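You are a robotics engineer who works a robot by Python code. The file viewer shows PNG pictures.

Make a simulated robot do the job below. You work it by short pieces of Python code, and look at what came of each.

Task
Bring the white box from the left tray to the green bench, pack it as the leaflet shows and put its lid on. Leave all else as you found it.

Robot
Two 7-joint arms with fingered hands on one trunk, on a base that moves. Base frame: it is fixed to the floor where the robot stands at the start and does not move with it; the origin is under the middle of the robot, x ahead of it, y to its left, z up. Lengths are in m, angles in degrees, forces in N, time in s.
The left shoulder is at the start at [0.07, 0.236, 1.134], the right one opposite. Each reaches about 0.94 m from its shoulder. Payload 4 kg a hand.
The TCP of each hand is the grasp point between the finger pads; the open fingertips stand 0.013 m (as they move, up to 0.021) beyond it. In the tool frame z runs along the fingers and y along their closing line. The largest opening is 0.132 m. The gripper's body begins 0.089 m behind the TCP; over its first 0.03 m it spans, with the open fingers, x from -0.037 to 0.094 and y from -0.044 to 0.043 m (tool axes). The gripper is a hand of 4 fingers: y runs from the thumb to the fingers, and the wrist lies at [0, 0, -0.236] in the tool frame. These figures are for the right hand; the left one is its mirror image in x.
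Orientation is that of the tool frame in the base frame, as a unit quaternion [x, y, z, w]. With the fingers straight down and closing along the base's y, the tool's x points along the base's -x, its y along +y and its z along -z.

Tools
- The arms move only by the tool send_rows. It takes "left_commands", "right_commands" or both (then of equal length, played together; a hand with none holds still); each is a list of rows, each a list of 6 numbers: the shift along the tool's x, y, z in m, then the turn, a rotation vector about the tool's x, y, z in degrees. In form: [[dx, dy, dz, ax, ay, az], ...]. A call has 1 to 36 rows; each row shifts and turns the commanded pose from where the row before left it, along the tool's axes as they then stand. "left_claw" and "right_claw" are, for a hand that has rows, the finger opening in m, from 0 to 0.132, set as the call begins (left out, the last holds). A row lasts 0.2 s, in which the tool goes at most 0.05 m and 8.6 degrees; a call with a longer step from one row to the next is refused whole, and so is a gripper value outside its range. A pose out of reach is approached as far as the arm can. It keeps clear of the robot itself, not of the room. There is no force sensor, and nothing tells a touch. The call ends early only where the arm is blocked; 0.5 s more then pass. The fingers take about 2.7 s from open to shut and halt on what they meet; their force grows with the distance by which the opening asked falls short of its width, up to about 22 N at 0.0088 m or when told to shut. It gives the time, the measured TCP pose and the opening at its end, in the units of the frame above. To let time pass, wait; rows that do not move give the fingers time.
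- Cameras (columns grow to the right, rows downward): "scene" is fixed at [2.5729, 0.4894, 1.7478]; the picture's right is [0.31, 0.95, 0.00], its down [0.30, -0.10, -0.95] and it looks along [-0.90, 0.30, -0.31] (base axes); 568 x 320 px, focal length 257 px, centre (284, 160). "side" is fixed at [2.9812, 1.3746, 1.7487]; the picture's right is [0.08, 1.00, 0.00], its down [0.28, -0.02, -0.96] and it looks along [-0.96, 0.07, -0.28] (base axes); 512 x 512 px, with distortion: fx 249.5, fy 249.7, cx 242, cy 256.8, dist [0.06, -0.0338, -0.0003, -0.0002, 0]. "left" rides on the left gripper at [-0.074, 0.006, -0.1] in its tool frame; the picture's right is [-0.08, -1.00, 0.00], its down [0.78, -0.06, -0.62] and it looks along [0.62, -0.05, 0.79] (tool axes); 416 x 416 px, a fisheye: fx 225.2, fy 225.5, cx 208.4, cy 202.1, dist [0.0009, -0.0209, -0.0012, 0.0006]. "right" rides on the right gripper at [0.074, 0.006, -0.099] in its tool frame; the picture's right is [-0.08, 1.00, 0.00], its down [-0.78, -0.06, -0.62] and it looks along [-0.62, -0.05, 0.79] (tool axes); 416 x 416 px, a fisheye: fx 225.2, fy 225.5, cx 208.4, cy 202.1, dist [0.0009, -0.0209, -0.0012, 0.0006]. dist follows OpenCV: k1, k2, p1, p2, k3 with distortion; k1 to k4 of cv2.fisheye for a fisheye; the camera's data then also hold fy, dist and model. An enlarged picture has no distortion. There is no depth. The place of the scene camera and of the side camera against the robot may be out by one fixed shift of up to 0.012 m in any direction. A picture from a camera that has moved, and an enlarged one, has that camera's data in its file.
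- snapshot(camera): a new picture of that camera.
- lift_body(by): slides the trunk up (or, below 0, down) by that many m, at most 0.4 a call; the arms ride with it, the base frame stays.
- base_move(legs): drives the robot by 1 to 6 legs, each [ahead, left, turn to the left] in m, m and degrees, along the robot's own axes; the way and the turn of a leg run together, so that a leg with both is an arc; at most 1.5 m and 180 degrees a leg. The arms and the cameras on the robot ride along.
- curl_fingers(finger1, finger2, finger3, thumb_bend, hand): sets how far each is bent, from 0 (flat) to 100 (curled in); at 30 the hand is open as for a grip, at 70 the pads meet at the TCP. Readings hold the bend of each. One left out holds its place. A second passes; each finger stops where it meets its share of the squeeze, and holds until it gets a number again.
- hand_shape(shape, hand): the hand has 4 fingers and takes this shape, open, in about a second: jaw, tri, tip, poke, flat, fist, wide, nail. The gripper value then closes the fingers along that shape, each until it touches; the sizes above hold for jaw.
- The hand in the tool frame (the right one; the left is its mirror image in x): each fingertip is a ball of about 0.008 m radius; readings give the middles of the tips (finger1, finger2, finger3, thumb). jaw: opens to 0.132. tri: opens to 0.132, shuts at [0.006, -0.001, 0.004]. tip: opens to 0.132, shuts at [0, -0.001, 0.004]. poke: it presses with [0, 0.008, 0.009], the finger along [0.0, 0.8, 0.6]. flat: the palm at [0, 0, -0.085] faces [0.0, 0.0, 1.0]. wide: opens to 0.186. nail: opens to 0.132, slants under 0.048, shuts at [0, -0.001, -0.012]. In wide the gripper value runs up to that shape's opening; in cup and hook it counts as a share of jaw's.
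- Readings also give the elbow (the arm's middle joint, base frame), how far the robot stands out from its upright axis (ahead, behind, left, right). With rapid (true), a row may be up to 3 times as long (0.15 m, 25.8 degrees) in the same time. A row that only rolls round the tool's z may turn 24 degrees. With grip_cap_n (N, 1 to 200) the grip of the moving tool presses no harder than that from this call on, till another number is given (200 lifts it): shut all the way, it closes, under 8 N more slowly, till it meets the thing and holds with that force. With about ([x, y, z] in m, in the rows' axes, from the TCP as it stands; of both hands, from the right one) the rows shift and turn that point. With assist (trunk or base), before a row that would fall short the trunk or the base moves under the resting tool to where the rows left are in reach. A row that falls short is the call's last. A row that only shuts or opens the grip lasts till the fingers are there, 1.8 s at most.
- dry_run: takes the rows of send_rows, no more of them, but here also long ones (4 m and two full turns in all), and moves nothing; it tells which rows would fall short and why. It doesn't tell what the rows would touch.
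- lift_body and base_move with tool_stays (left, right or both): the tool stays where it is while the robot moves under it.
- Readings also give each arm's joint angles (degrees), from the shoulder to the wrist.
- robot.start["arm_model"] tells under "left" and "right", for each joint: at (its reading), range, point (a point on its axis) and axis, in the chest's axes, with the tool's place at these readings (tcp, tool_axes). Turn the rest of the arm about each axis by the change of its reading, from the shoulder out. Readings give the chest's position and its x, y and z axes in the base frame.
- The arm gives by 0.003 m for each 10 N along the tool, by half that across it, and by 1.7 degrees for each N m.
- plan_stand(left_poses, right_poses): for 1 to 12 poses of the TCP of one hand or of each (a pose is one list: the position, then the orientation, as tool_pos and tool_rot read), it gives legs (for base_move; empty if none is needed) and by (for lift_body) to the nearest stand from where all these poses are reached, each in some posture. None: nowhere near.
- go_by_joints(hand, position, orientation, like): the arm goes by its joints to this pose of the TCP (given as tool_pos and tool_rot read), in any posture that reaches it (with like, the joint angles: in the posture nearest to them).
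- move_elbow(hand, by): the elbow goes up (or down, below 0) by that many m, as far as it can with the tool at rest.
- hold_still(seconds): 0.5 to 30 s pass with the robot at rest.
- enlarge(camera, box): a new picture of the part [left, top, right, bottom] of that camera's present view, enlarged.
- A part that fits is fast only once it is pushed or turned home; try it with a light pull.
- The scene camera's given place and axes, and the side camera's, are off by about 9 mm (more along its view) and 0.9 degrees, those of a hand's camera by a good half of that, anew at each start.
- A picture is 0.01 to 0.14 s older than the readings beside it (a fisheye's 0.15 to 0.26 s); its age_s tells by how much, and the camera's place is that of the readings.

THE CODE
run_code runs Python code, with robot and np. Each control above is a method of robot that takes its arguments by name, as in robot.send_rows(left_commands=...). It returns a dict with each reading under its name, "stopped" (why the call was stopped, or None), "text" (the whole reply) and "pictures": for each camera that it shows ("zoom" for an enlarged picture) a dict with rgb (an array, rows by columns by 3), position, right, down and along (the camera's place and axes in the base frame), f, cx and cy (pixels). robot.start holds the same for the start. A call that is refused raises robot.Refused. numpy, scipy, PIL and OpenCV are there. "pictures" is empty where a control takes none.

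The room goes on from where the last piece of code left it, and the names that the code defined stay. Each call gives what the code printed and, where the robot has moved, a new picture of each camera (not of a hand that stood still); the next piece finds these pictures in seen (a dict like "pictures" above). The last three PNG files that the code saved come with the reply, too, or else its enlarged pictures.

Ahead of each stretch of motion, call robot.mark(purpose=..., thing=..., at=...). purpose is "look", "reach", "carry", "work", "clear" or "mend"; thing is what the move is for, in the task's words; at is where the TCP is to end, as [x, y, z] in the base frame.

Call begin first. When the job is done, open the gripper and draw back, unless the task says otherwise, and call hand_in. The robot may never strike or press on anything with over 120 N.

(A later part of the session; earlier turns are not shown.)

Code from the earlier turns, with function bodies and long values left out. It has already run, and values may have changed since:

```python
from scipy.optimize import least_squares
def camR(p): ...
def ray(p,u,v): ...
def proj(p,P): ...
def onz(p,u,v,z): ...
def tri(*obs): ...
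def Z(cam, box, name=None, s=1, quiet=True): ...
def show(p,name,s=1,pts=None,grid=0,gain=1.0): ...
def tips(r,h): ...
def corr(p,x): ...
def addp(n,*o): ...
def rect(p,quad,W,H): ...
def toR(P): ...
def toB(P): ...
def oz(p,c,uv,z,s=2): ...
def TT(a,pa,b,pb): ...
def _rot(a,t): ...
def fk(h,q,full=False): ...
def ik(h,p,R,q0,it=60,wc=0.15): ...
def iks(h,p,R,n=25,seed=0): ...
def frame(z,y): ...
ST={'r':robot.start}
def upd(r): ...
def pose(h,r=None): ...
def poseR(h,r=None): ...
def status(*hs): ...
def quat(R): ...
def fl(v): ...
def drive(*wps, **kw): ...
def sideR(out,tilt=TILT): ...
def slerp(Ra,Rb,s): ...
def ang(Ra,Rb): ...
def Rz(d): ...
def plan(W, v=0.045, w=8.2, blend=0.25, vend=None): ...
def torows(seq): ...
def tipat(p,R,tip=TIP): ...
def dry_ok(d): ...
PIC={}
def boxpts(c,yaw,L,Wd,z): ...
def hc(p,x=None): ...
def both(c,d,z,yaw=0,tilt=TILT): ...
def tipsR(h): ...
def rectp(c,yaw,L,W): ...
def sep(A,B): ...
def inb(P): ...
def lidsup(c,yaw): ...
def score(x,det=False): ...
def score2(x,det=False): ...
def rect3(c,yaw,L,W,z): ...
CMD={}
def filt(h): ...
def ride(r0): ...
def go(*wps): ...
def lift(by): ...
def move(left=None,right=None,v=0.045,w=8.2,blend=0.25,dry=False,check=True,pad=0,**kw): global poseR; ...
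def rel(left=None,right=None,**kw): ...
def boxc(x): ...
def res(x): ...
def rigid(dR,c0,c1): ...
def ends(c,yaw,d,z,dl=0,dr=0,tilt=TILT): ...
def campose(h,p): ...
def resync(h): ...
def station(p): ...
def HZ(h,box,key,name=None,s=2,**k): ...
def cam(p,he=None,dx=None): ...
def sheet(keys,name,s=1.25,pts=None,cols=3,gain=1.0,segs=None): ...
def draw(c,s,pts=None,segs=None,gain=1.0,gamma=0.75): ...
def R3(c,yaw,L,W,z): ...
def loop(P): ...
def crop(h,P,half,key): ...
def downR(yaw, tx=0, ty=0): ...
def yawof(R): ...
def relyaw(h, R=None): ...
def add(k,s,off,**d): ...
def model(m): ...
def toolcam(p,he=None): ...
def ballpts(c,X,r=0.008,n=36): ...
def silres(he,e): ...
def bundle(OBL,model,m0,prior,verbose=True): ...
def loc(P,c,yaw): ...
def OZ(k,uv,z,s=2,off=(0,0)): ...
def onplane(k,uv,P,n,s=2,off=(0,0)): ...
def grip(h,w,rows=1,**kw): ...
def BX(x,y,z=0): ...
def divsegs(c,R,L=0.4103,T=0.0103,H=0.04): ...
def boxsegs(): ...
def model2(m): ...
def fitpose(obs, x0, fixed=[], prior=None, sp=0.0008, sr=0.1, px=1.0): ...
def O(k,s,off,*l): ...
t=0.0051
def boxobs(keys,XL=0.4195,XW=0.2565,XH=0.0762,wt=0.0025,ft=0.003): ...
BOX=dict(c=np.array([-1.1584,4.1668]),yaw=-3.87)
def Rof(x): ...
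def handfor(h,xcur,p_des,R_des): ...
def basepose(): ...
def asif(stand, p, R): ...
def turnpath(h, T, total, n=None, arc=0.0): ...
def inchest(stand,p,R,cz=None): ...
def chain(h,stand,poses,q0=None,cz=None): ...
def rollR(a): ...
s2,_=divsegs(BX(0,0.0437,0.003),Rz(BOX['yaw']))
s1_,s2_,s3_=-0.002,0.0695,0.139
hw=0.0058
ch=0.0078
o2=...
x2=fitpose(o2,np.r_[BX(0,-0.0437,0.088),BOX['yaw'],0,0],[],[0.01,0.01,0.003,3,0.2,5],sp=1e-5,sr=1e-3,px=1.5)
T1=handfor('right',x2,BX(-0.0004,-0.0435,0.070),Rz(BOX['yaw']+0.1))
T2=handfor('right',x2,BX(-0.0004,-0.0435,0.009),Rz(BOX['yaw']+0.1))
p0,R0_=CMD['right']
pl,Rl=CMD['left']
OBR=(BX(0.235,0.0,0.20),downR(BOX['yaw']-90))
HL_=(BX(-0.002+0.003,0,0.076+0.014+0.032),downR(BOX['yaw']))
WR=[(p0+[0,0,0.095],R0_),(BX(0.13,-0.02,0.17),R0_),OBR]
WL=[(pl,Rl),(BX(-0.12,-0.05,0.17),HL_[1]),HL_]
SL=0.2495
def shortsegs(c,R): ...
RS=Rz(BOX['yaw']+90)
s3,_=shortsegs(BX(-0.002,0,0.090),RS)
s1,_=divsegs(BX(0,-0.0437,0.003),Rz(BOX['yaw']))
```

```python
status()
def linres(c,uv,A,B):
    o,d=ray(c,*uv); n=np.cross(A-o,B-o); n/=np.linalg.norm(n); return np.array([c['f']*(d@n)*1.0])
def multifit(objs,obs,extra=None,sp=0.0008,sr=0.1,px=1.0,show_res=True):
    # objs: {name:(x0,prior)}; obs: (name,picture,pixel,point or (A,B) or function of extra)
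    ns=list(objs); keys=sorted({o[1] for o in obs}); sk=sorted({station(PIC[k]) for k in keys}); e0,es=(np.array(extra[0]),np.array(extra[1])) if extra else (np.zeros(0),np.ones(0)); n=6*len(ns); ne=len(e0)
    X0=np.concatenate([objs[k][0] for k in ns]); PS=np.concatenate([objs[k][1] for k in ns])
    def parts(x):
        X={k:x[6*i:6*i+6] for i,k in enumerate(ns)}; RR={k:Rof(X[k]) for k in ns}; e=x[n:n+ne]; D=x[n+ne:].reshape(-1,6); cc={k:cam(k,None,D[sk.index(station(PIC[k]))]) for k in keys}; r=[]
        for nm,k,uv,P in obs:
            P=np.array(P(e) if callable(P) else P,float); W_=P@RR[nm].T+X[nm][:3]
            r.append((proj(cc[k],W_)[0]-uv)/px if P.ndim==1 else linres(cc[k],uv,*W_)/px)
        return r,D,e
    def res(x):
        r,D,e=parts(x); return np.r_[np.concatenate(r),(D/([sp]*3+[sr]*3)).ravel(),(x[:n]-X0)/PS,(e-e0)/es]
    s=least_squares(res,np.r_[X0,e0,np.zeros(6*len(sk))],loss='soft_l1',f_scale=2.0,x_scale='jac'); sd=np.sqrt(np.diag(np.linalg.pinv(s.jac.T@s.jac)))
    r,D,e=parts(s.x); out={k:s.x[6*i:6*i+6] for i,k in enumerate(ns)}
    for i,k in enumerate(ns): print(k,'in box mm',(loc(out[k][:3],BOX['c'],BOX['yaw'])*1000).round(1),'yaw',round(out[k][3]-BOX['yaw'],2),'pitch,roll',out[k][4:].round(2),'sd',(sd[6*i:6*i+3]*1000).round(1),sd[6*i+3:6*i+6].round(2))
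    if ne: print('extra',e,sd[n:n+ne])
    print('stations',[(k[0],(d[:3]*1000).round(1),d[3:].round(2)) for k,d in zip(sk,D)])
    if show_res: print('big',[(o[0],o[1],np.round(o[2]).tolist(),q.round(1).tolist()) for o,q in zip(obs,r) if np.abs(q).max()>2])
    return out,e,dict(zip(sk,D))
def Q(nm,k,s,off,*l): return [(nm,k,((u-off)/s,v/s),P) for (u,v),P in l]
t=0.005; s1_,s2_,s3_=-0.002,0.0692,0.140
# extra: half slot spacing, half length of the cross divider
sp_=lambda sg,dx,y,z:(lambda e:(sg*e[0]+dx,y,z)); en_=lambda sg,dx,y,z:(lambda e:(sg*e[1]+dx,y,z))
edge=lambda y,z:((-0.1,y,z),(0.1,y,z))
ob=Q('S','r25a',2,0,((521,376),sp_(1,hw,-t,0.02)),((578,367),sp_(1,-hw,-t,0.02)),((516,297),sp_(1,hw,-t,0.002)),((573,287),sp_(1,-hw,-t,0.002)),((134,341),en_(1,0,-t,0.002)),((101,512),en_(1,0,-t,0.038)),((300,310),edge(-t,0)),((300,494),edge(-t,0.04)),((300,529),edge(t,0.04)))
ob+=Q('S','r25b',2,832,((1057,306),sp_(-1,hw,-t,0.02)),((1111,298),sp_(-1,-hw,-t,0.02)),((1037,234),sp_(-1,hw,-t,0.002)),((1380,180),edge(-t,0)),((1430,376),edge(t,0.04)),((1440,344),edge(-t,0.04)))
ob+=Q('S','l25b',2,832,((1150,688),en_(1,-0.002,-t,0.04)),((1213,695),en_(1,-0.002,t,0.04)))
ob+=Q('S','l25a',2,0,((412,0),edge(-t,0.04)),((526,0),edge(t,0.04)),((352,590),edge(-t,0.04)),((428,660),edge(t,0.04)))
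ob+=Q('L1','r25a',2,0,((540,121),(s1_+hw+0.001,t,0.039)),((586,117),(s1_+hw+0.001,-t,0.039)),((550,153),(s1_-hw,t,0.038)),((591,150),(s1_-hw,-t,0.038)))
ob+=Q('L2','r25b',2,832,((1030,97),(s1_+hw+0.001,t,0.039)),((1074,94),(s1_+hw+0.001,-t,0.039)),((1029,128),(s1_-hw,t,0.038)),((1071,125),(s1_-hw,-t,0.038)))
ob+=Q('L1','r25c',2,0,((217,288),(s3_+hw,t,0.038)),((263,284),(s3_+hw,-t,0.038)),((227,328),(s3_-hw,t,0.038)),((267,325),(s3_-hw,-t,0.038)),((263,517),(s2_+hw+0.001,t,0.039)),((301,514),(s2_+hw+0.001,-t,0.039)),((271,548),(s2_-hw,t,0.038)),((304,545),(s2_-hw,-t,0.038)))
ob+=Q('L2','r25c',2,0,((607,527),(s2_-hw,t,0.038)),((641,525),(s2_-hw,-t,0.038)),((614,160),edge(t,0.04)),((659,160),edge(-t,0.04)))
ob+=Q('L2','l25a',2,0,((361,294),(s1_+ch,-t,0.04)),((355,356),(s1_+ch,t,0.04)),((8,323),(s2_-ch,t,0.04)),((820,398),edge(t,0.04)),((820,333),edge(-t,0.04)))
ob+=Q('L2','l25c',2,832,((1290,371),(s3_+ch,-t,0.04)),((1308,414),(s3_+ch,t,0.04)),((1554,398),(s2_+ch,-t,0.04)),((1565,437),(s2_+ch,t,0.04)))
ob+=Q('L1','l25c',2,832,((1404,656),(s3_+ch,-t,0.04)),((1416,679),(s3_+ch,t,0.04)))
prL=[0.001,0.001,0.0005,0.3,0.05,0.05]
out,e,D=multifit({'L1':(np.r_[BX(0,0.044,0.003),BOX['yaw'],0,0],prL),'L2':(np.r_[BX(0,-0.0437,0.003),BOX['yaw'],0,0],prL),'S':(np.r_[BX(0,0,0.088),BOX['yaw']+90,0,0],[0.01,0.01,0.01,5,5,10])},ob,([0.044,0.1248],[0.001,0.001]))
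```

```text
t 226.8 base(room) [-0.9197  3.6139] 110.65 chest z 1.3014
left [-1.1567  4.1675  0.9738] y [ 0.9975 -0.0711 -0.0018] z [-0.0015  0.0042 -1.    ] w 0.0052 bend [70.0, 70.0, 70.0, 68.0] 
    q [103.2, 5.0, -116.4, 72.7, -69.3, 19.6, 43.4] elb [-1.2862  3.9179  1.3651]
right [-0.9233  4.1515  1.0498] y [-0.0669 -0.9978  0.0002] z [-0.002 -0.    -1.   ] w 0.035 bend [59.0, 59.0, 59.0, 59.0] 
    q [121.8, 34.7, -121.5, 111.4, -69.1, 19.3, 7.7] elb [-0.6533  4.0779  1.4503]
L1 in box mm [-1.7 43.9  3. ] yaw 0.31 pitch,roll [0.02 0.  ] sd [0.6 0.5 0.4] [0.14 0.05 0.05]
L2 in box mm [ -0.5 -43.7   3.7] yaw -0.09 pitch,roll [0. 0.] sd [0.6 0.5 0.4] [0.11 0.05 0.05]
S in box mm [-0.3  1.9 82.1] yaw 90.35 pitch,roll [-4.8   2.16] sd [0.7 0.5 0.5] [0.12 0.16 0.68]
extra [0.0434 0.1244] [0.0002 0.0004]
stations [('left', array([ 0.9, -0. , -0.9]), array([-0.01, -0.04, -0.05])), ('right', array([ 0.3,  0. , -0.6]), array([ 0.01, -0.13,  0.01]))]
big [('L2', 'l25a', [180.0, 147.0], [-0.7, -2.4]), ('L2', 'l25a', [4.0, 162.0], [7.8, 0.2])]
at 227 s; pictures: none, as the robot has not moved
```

```python
import inspect
status()
print(out, e, D)
```

```text
t 226.8 base(room) [-0.9197  3.6139] 110.65 chest z 1.3014
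left [-1.1567  4.1675  0.9738] y [ 0.9975 -0.0711 -0.0018] z [-0.0015  0.0042 -1.    ] w 0.0052 bend [70.0, 70.0, 70.0, 68.0] 
    q [103.2, 5.0, -116.4, 72.7, -69.3, 19.6, 43.4] elb [-1.2862  3.9179  1.3651]
right [-0.9233  4.1515  1.0498] y [-0.0669 -0.9978  0.0002] z [-0.002 -0.    -1.   ] w 0.035 bend [59.0, 59.0, 59.0, 59.0] 
    q [121.8, 34.7, -121.5, 111.4, -69.1, 19.3, 7.7] elb [-0.6533  4.0779  1.4503]
{'L1': array([-1.1571,  4.2107,  0.8545, -3.5642,  0.0167,  0.0004]), 'L2': array([-1.1618,  4.1232,  0.8552, -3.9553,  0.001 ,  0.    ]), 'S': array([-1.1586,  4.1687,  0.9336, 86.4801, -4.8022,  2.1632])} [0.0434 0.1244] {('left', (np.float64(-0.7102), np.float64(4.1933), np.float64(1.0731))): array([ 0.0009, -0.    , -0.0009, -0.0053, -0.0397, -0.0458]), ('right', (np.float64(-0.4018), np.float64(4.2082), np.float64(1.1502))): array([ 0.0003,  0.    , -0.0006,  0.0143, -0.133 ,  0.0149])}
at 227 s; pictures: none, as the robot has not moved
```

```python
xS=out['S'].copy(); xS[:3]-=np.array([0.0009,0,-0.0009])
T=handfor('left',xS,BX(-0.003,0.000,0.083),Rz(BOX['yaw']+90))
robot.mark(purpose='carry',thing='cross divider',at=fl(toB(T[0])))
move(left=[T],w=3,pad=2)
def predS(h,x0,H0):
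    p,R=CMD[h]; Dm=R@H0[1].T; c=p+Dm@(x0[:3]-H0[0]); return c,Dm@Rof(x0)
cS,RS=BX(-0.003,0,0.083),Rz(BOX['yaw']+90)
def gridsegs(): return divsegs(out['L1'][:3],Rof(out['L1']))+divsegs(out['L2'][:3],Rof(out['L2']))
crop('right',BX(0,0.11,0.08),45,'a1'); crop('right',BX(0,-0.11,0.08),45,'a2'); crop('right',BX(0,0,0.06),70,'a3')
crop('left',BX(0,0.11,0.08),45,'b1'); crop('left',BX(0,-0.11,0.08),45,'b2'); crop('left',BX(0,0,0.06),70,'b3')
sheet(['a1','a2','a3','b1','b2','b3'],'a.png',1.25,segs=shortsegs(cS,RS))
sheet(['a1','a2','a3','b1','b2','b3'],'b.png',1.25)
```

```text
left 5 rows, off [-0.9 -0.6  0.2] mm 0.42 deg w 0.0052
Traceback (most recent call last):
  File "code90", line 11, in <module>
    sheet(['a1','a2','a3','b1','b2','b3'],'a.png',1.25,segs=shortsegs(cS,RS))
    ~~~~~^^^^^^^^^^^^^^^^^^^^^^^^^^^^^^^^^^^^^^^^^^^^^^^^^^^^^^^^^^^^^^^^^^^^
  File "code38", line 31, in sheet
    c=cam(k); im=draw(c,s,pts,segs,gain); ImageDraw.Draw(im).text((30,30),k,fill=(255,0,0)); ims.append(im)
                 ~~~~^^^^^^^^^^^^^^^^^^^
  File "code38", line 39, in draw
    for A,B in segs:
        ^^^
ValueError: too many values to unpack (expected 2)
at 228 s; pictures: scene, left, side, 316_zoom.png, 318_zoom.png, 320_zoom.png
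```

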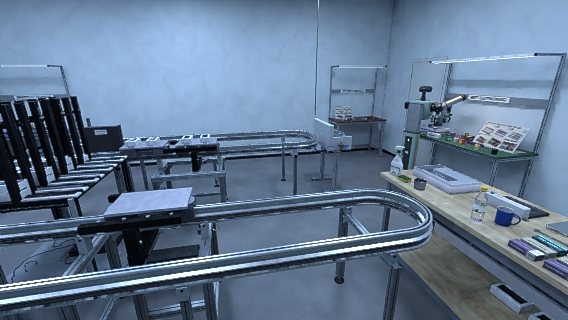

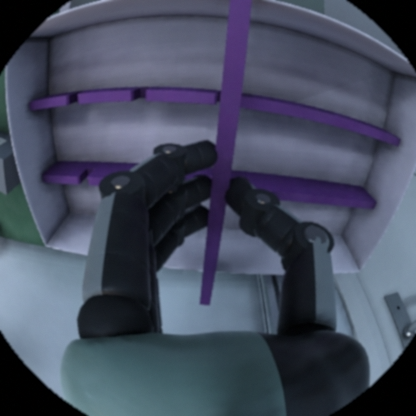

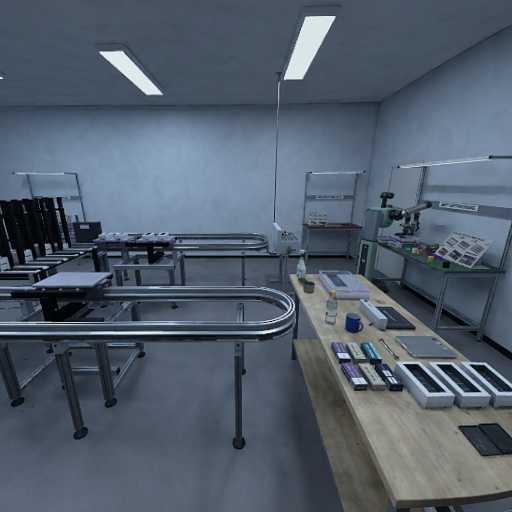

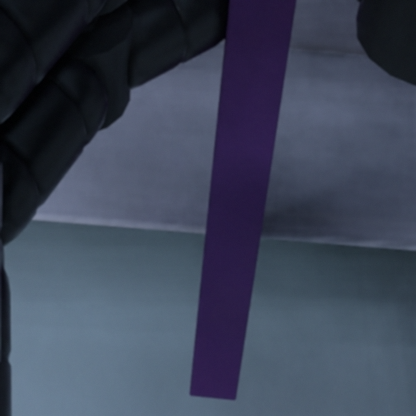

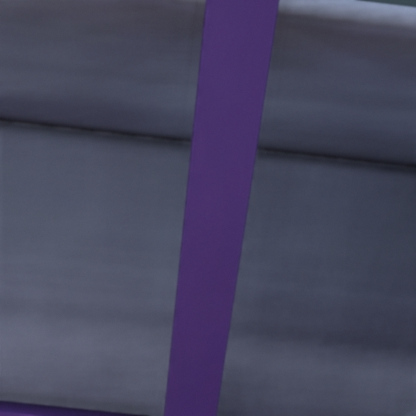

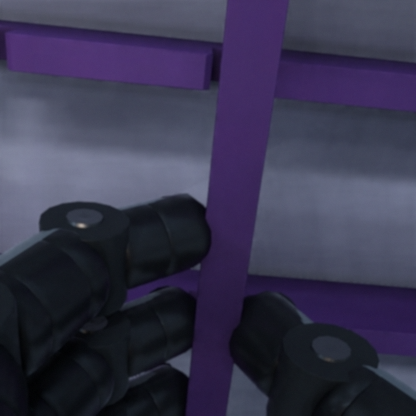

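```python
sheet(['a1','a2','a3'],'a.png',1.6,segs=shortsegs(cS,RS)[0]+boxsegs(),gain=1.3)
sheet(['a1','a2','a3'],'b.png',1.6,gain=1.3)
sheet(['b1','b2','b3'],'c.png',1.6,segs=shortsegs(cS,RS)[0]+boxsegs(),gain=1.3)
```

```text
at 228 s; pictures: a.png, b.png, c.png
```

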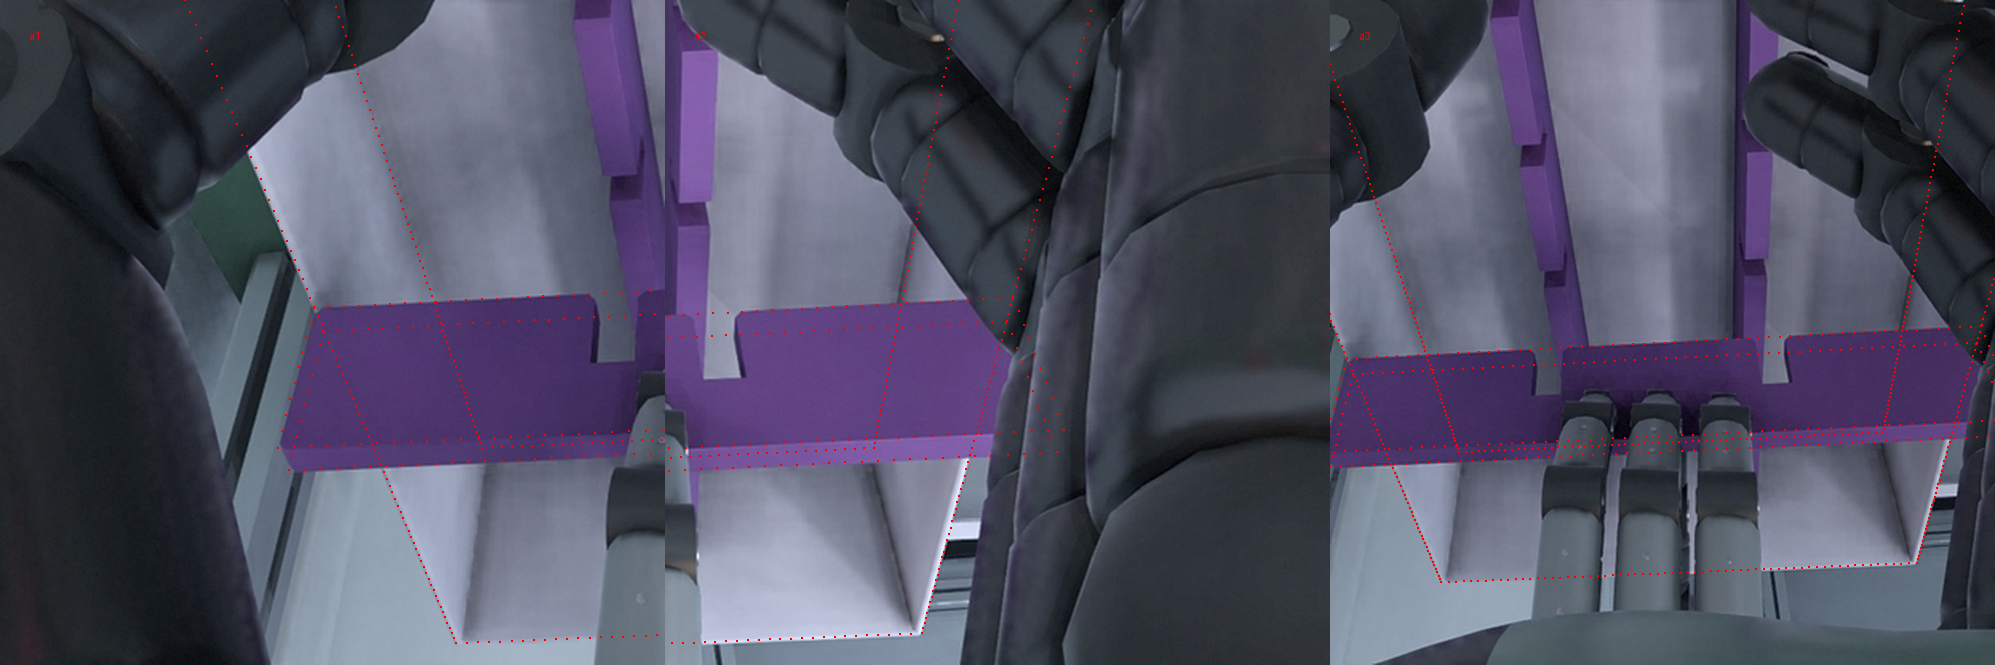

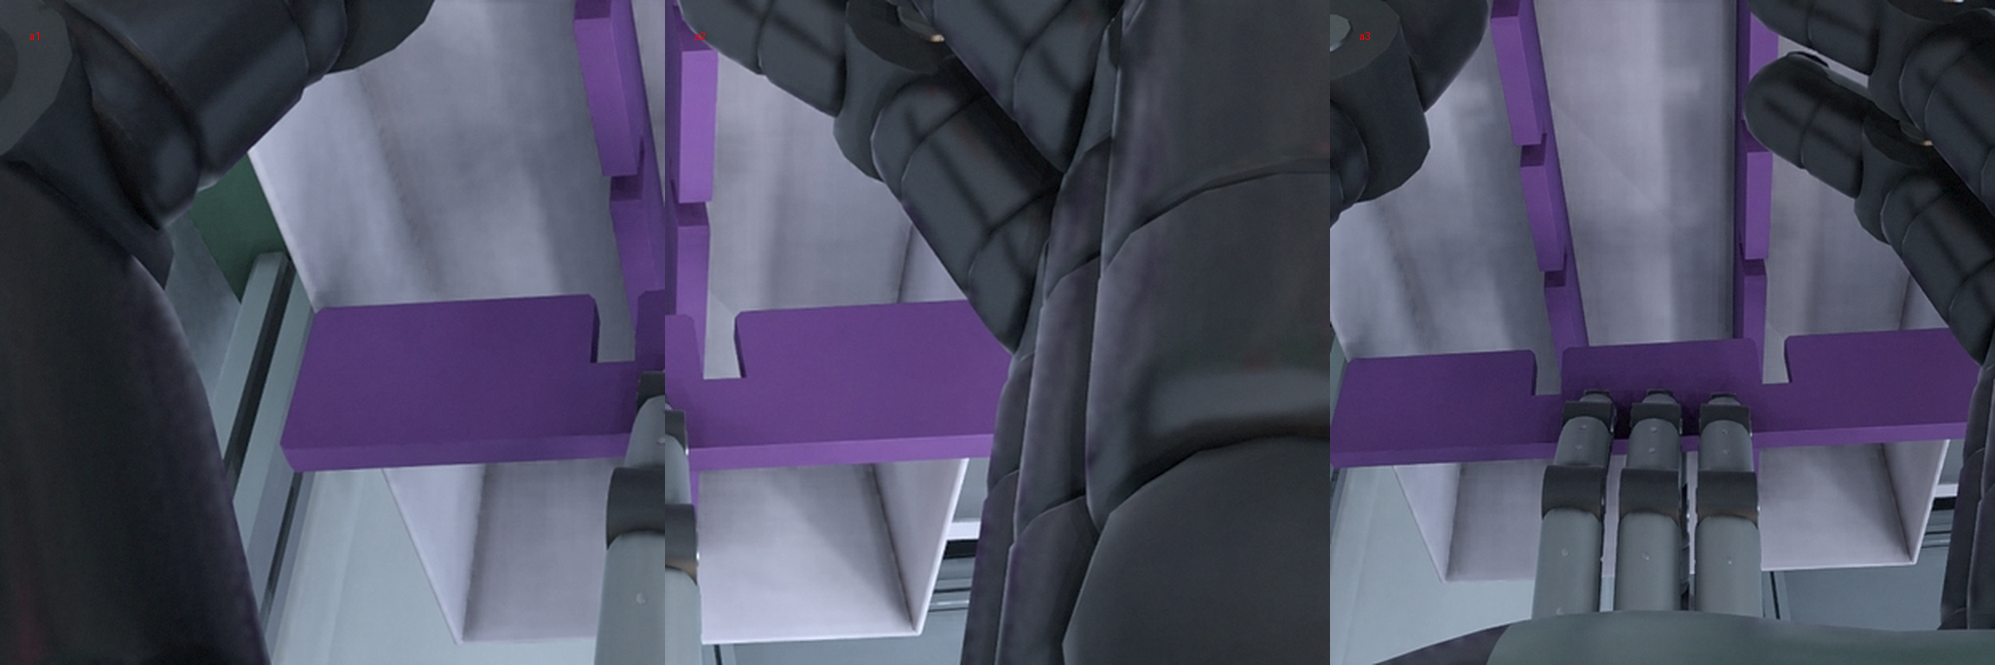

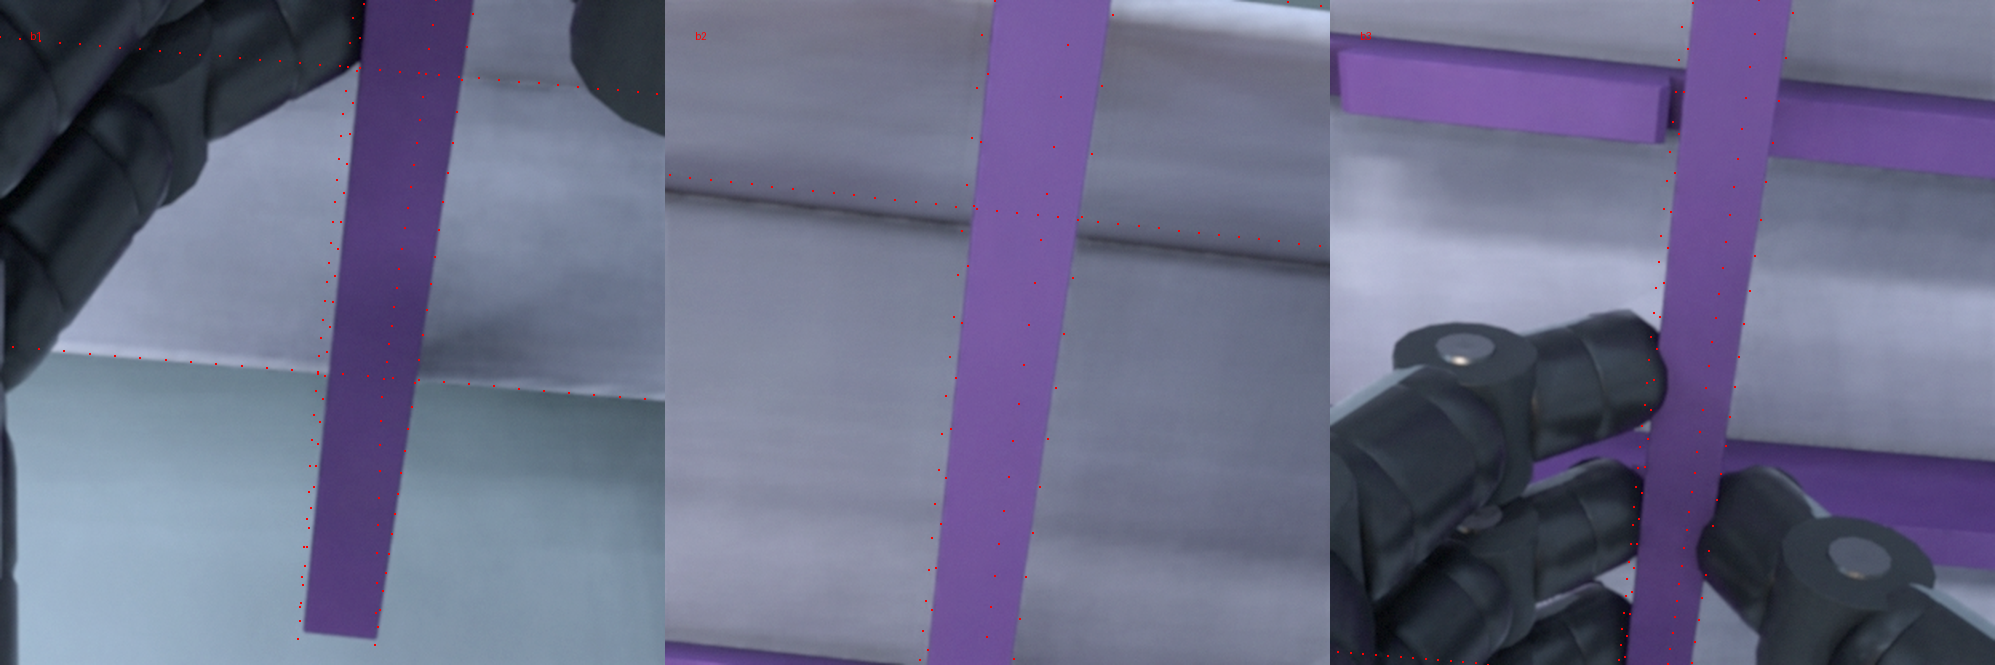

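```python
rel(left=[0,0,-0.037],v=0.012,pad=1)
cS=BX(-0.003,0,0.046)
crop('right',BX(0,0.09,0.06),40,'a1'); crop('right',BX(0,-0.06,0.06),40,'a2'); crop('left',BX(0,-0.045,0.04),35,'b3')
sheet(['a1','a2','b3'],'a.png',1.6,segs=shortsegs(cS,RS)[0]+boxsegs(),gain=1.3)
sheet(['a1','a2','b3'],'b.png',1.6,gain=1.3)
```

```text
left 6 rows, off [0.  0.2 0.8] mm 0.28 deg w 0.0052
at 229 s; pictures: scene, left, side, a.png, b.png
```

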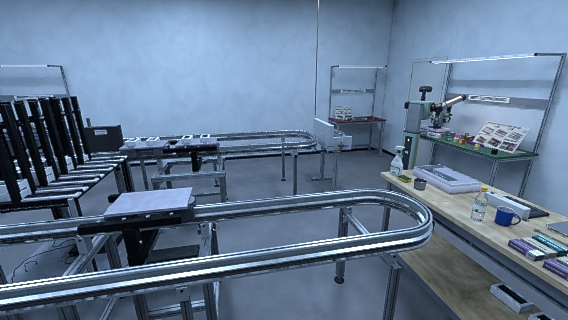

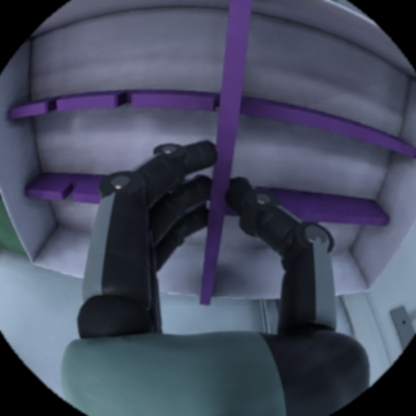

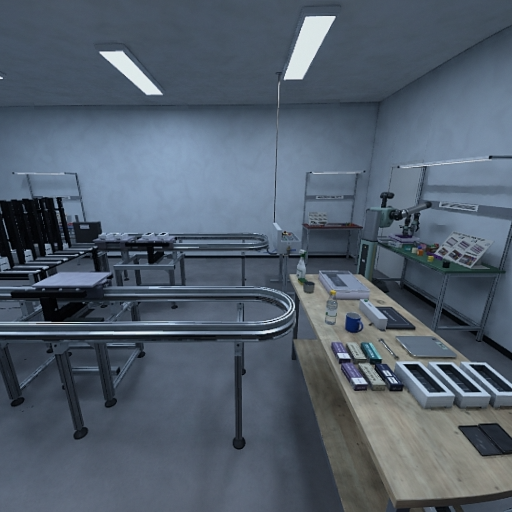

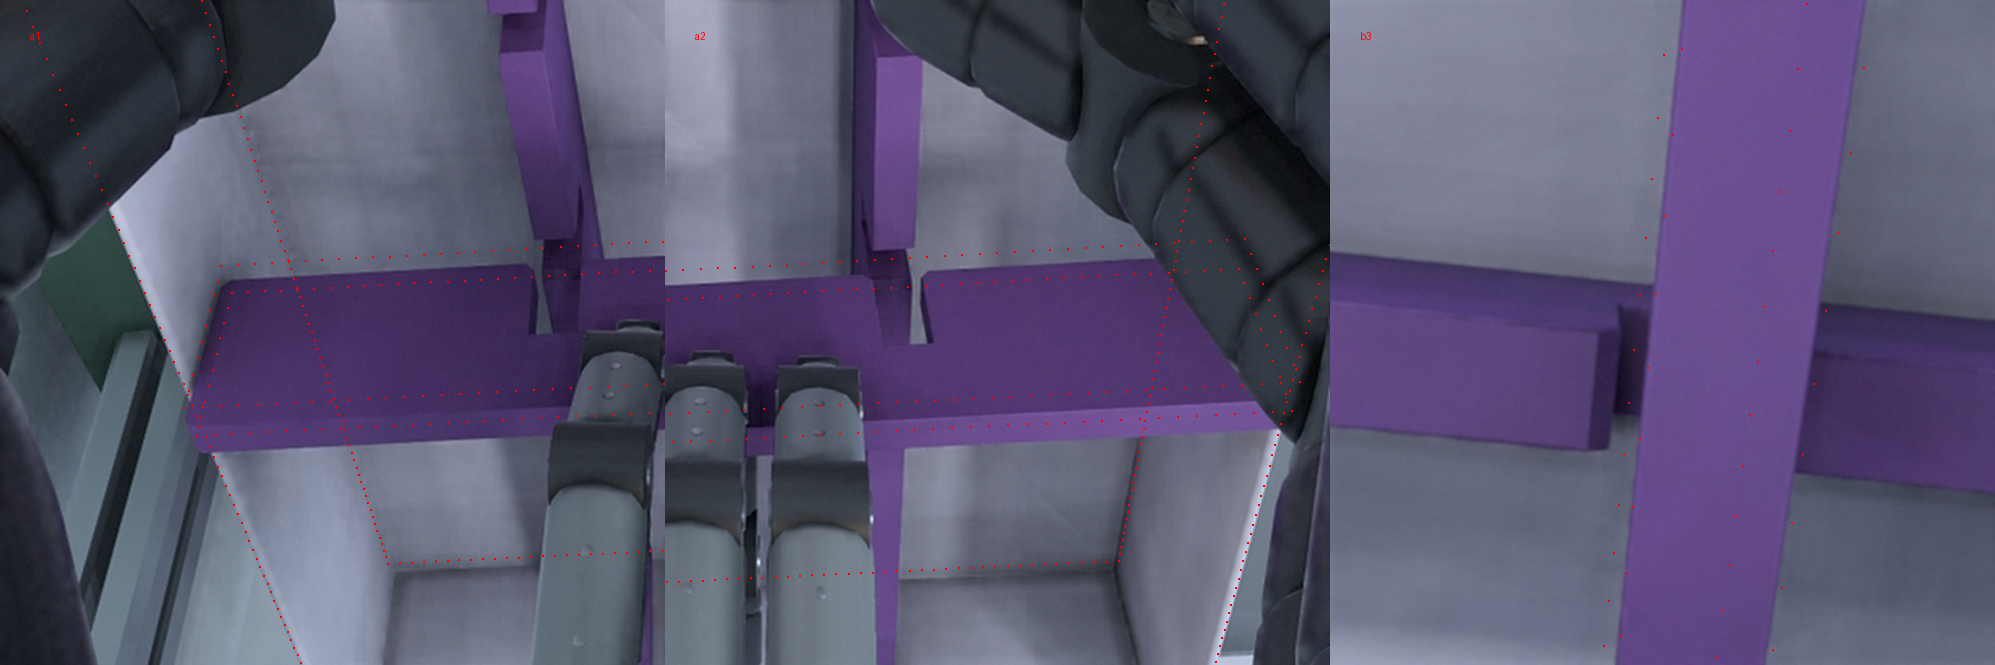

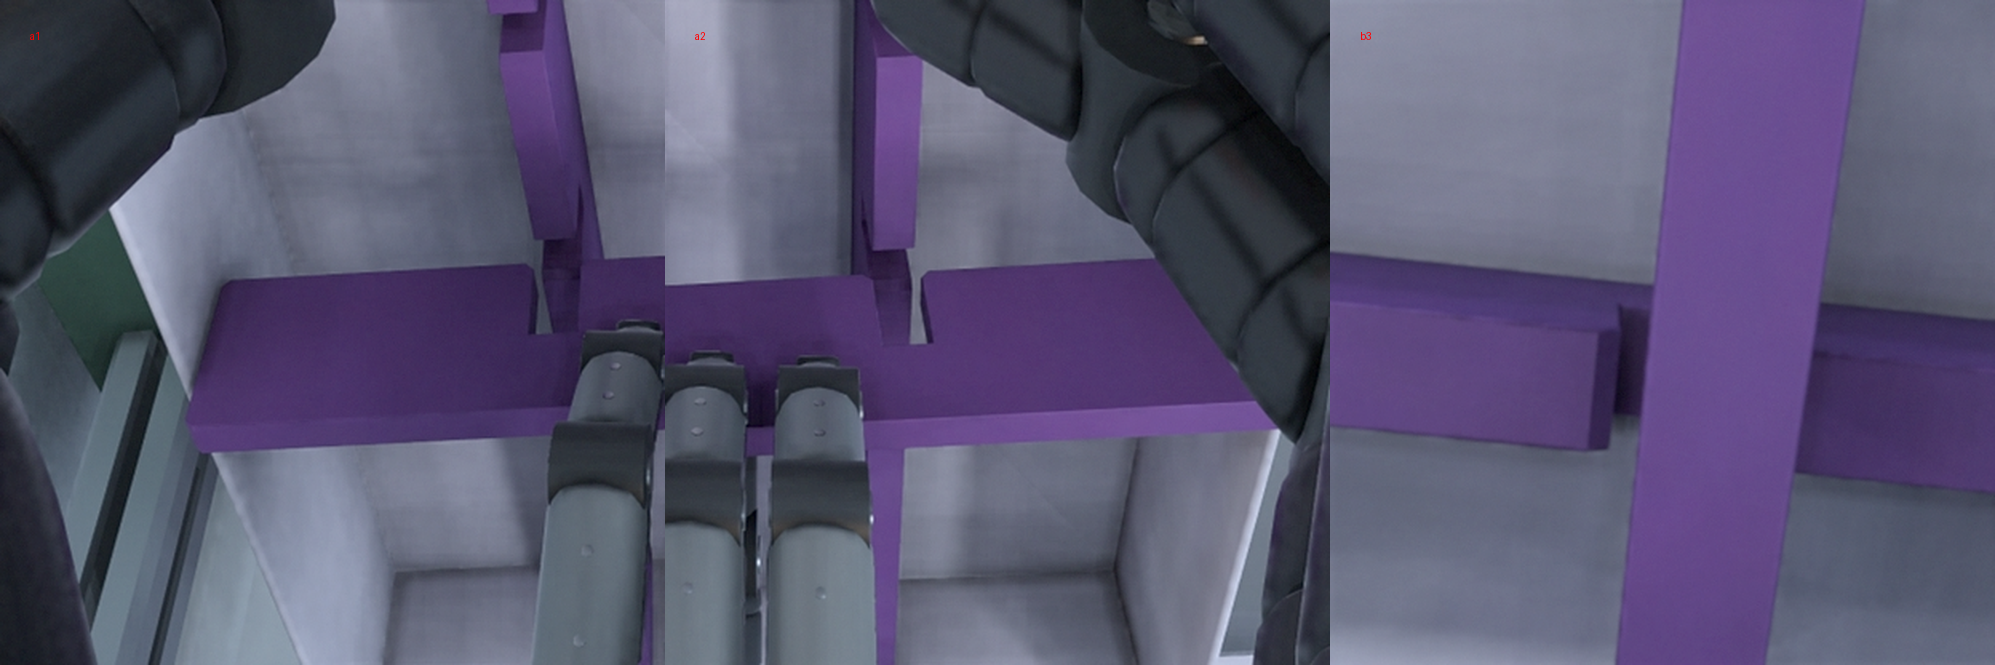

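```python
robot.mark(purpose='carry',thing='cross divider',at=fl(toB(CMD['left'][0]+[0,0,-0.044])))
dx=Rz(BOX['yaw'])@np.array([0.0005,0,0])
rel(left=[dx+[0,0,-0.004],dx+[0,0,-0.032]],v=0.008,pad=1)
cS=BX(-0.003,0,0.015)
crop('right',BX(0,0.08,0.04),40,'a1'); crop('right',BX(0,-0.06,0.04),40,'a2'); crop('left',BX(0,-0.045,0.04),45,'b3')
sheet(['a1','a2','b3'],'a.png',1.6,segs=shortsegs(cS,RS)[0]+boxsegs(),gain=1.3)
```

```text
left 7 rows, off [ 0.3  0.4 -1.1] mm 0.1 deg w 0.0052
at 231 s; pictures: scene, left, side, a.png
```

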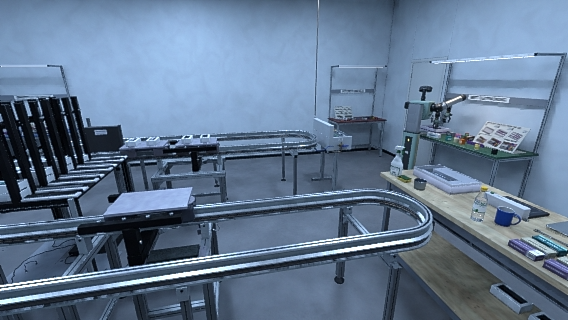

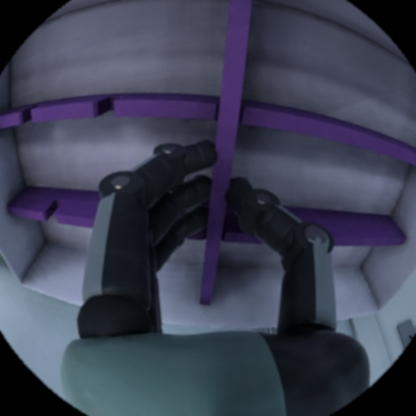

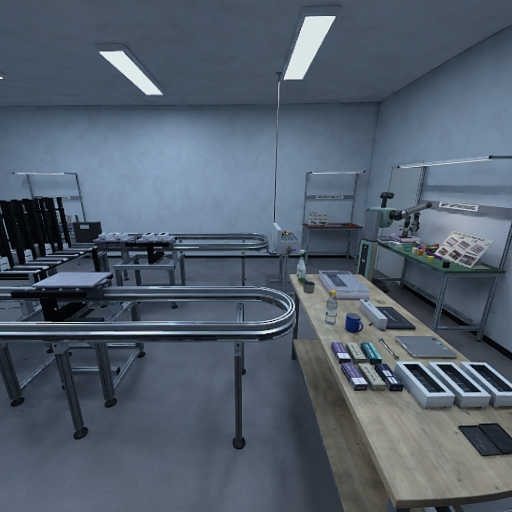

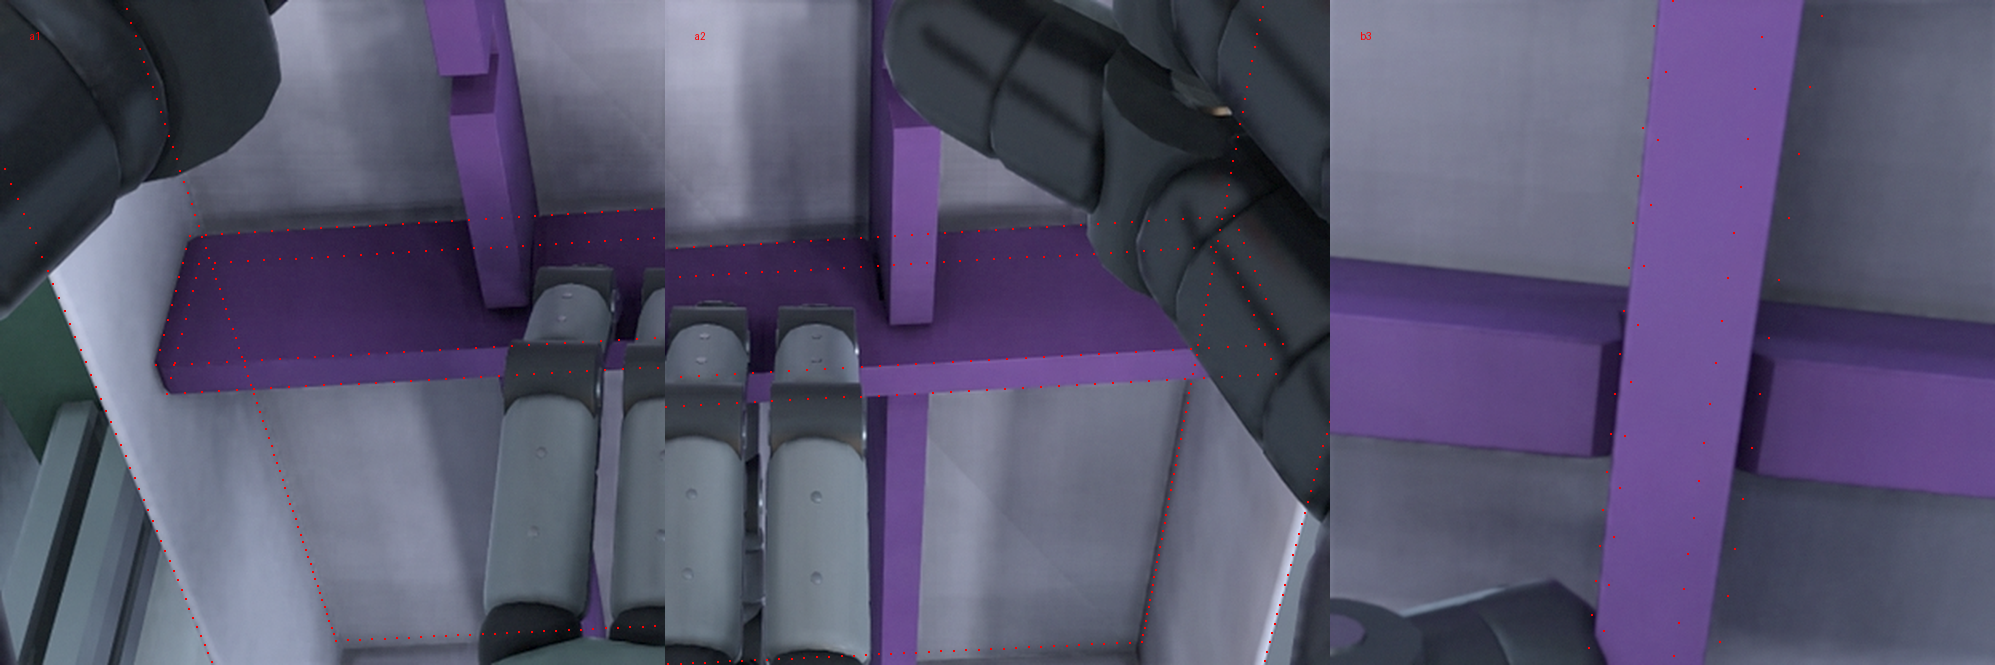

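```python
rel(left=[0,0,-0.0125],v=0.006,pad=1)
cS=BX(-0.0025,0,0.003)
crop('right',BX(0,0.08,0.04),40,'a1'); crop('right',BX(0,-0.06,0.04),40,'a2'); crop('left',BX(0,-0.045,0.04),45,'b3')
sheet(['a1','a2','b3'],'a.png',1.6,gain=1.3)
sheet(['r8a','r8b','r8c','r8d','l22s','l22t'],'b.png',1.6,gain=1.3)
```

```text
left 5 rows, off [-1.2  0.   1.9] mm 0.13 deg w 0.0048
at 232 s; pictures: scene, left, side, a.png, b.png
```

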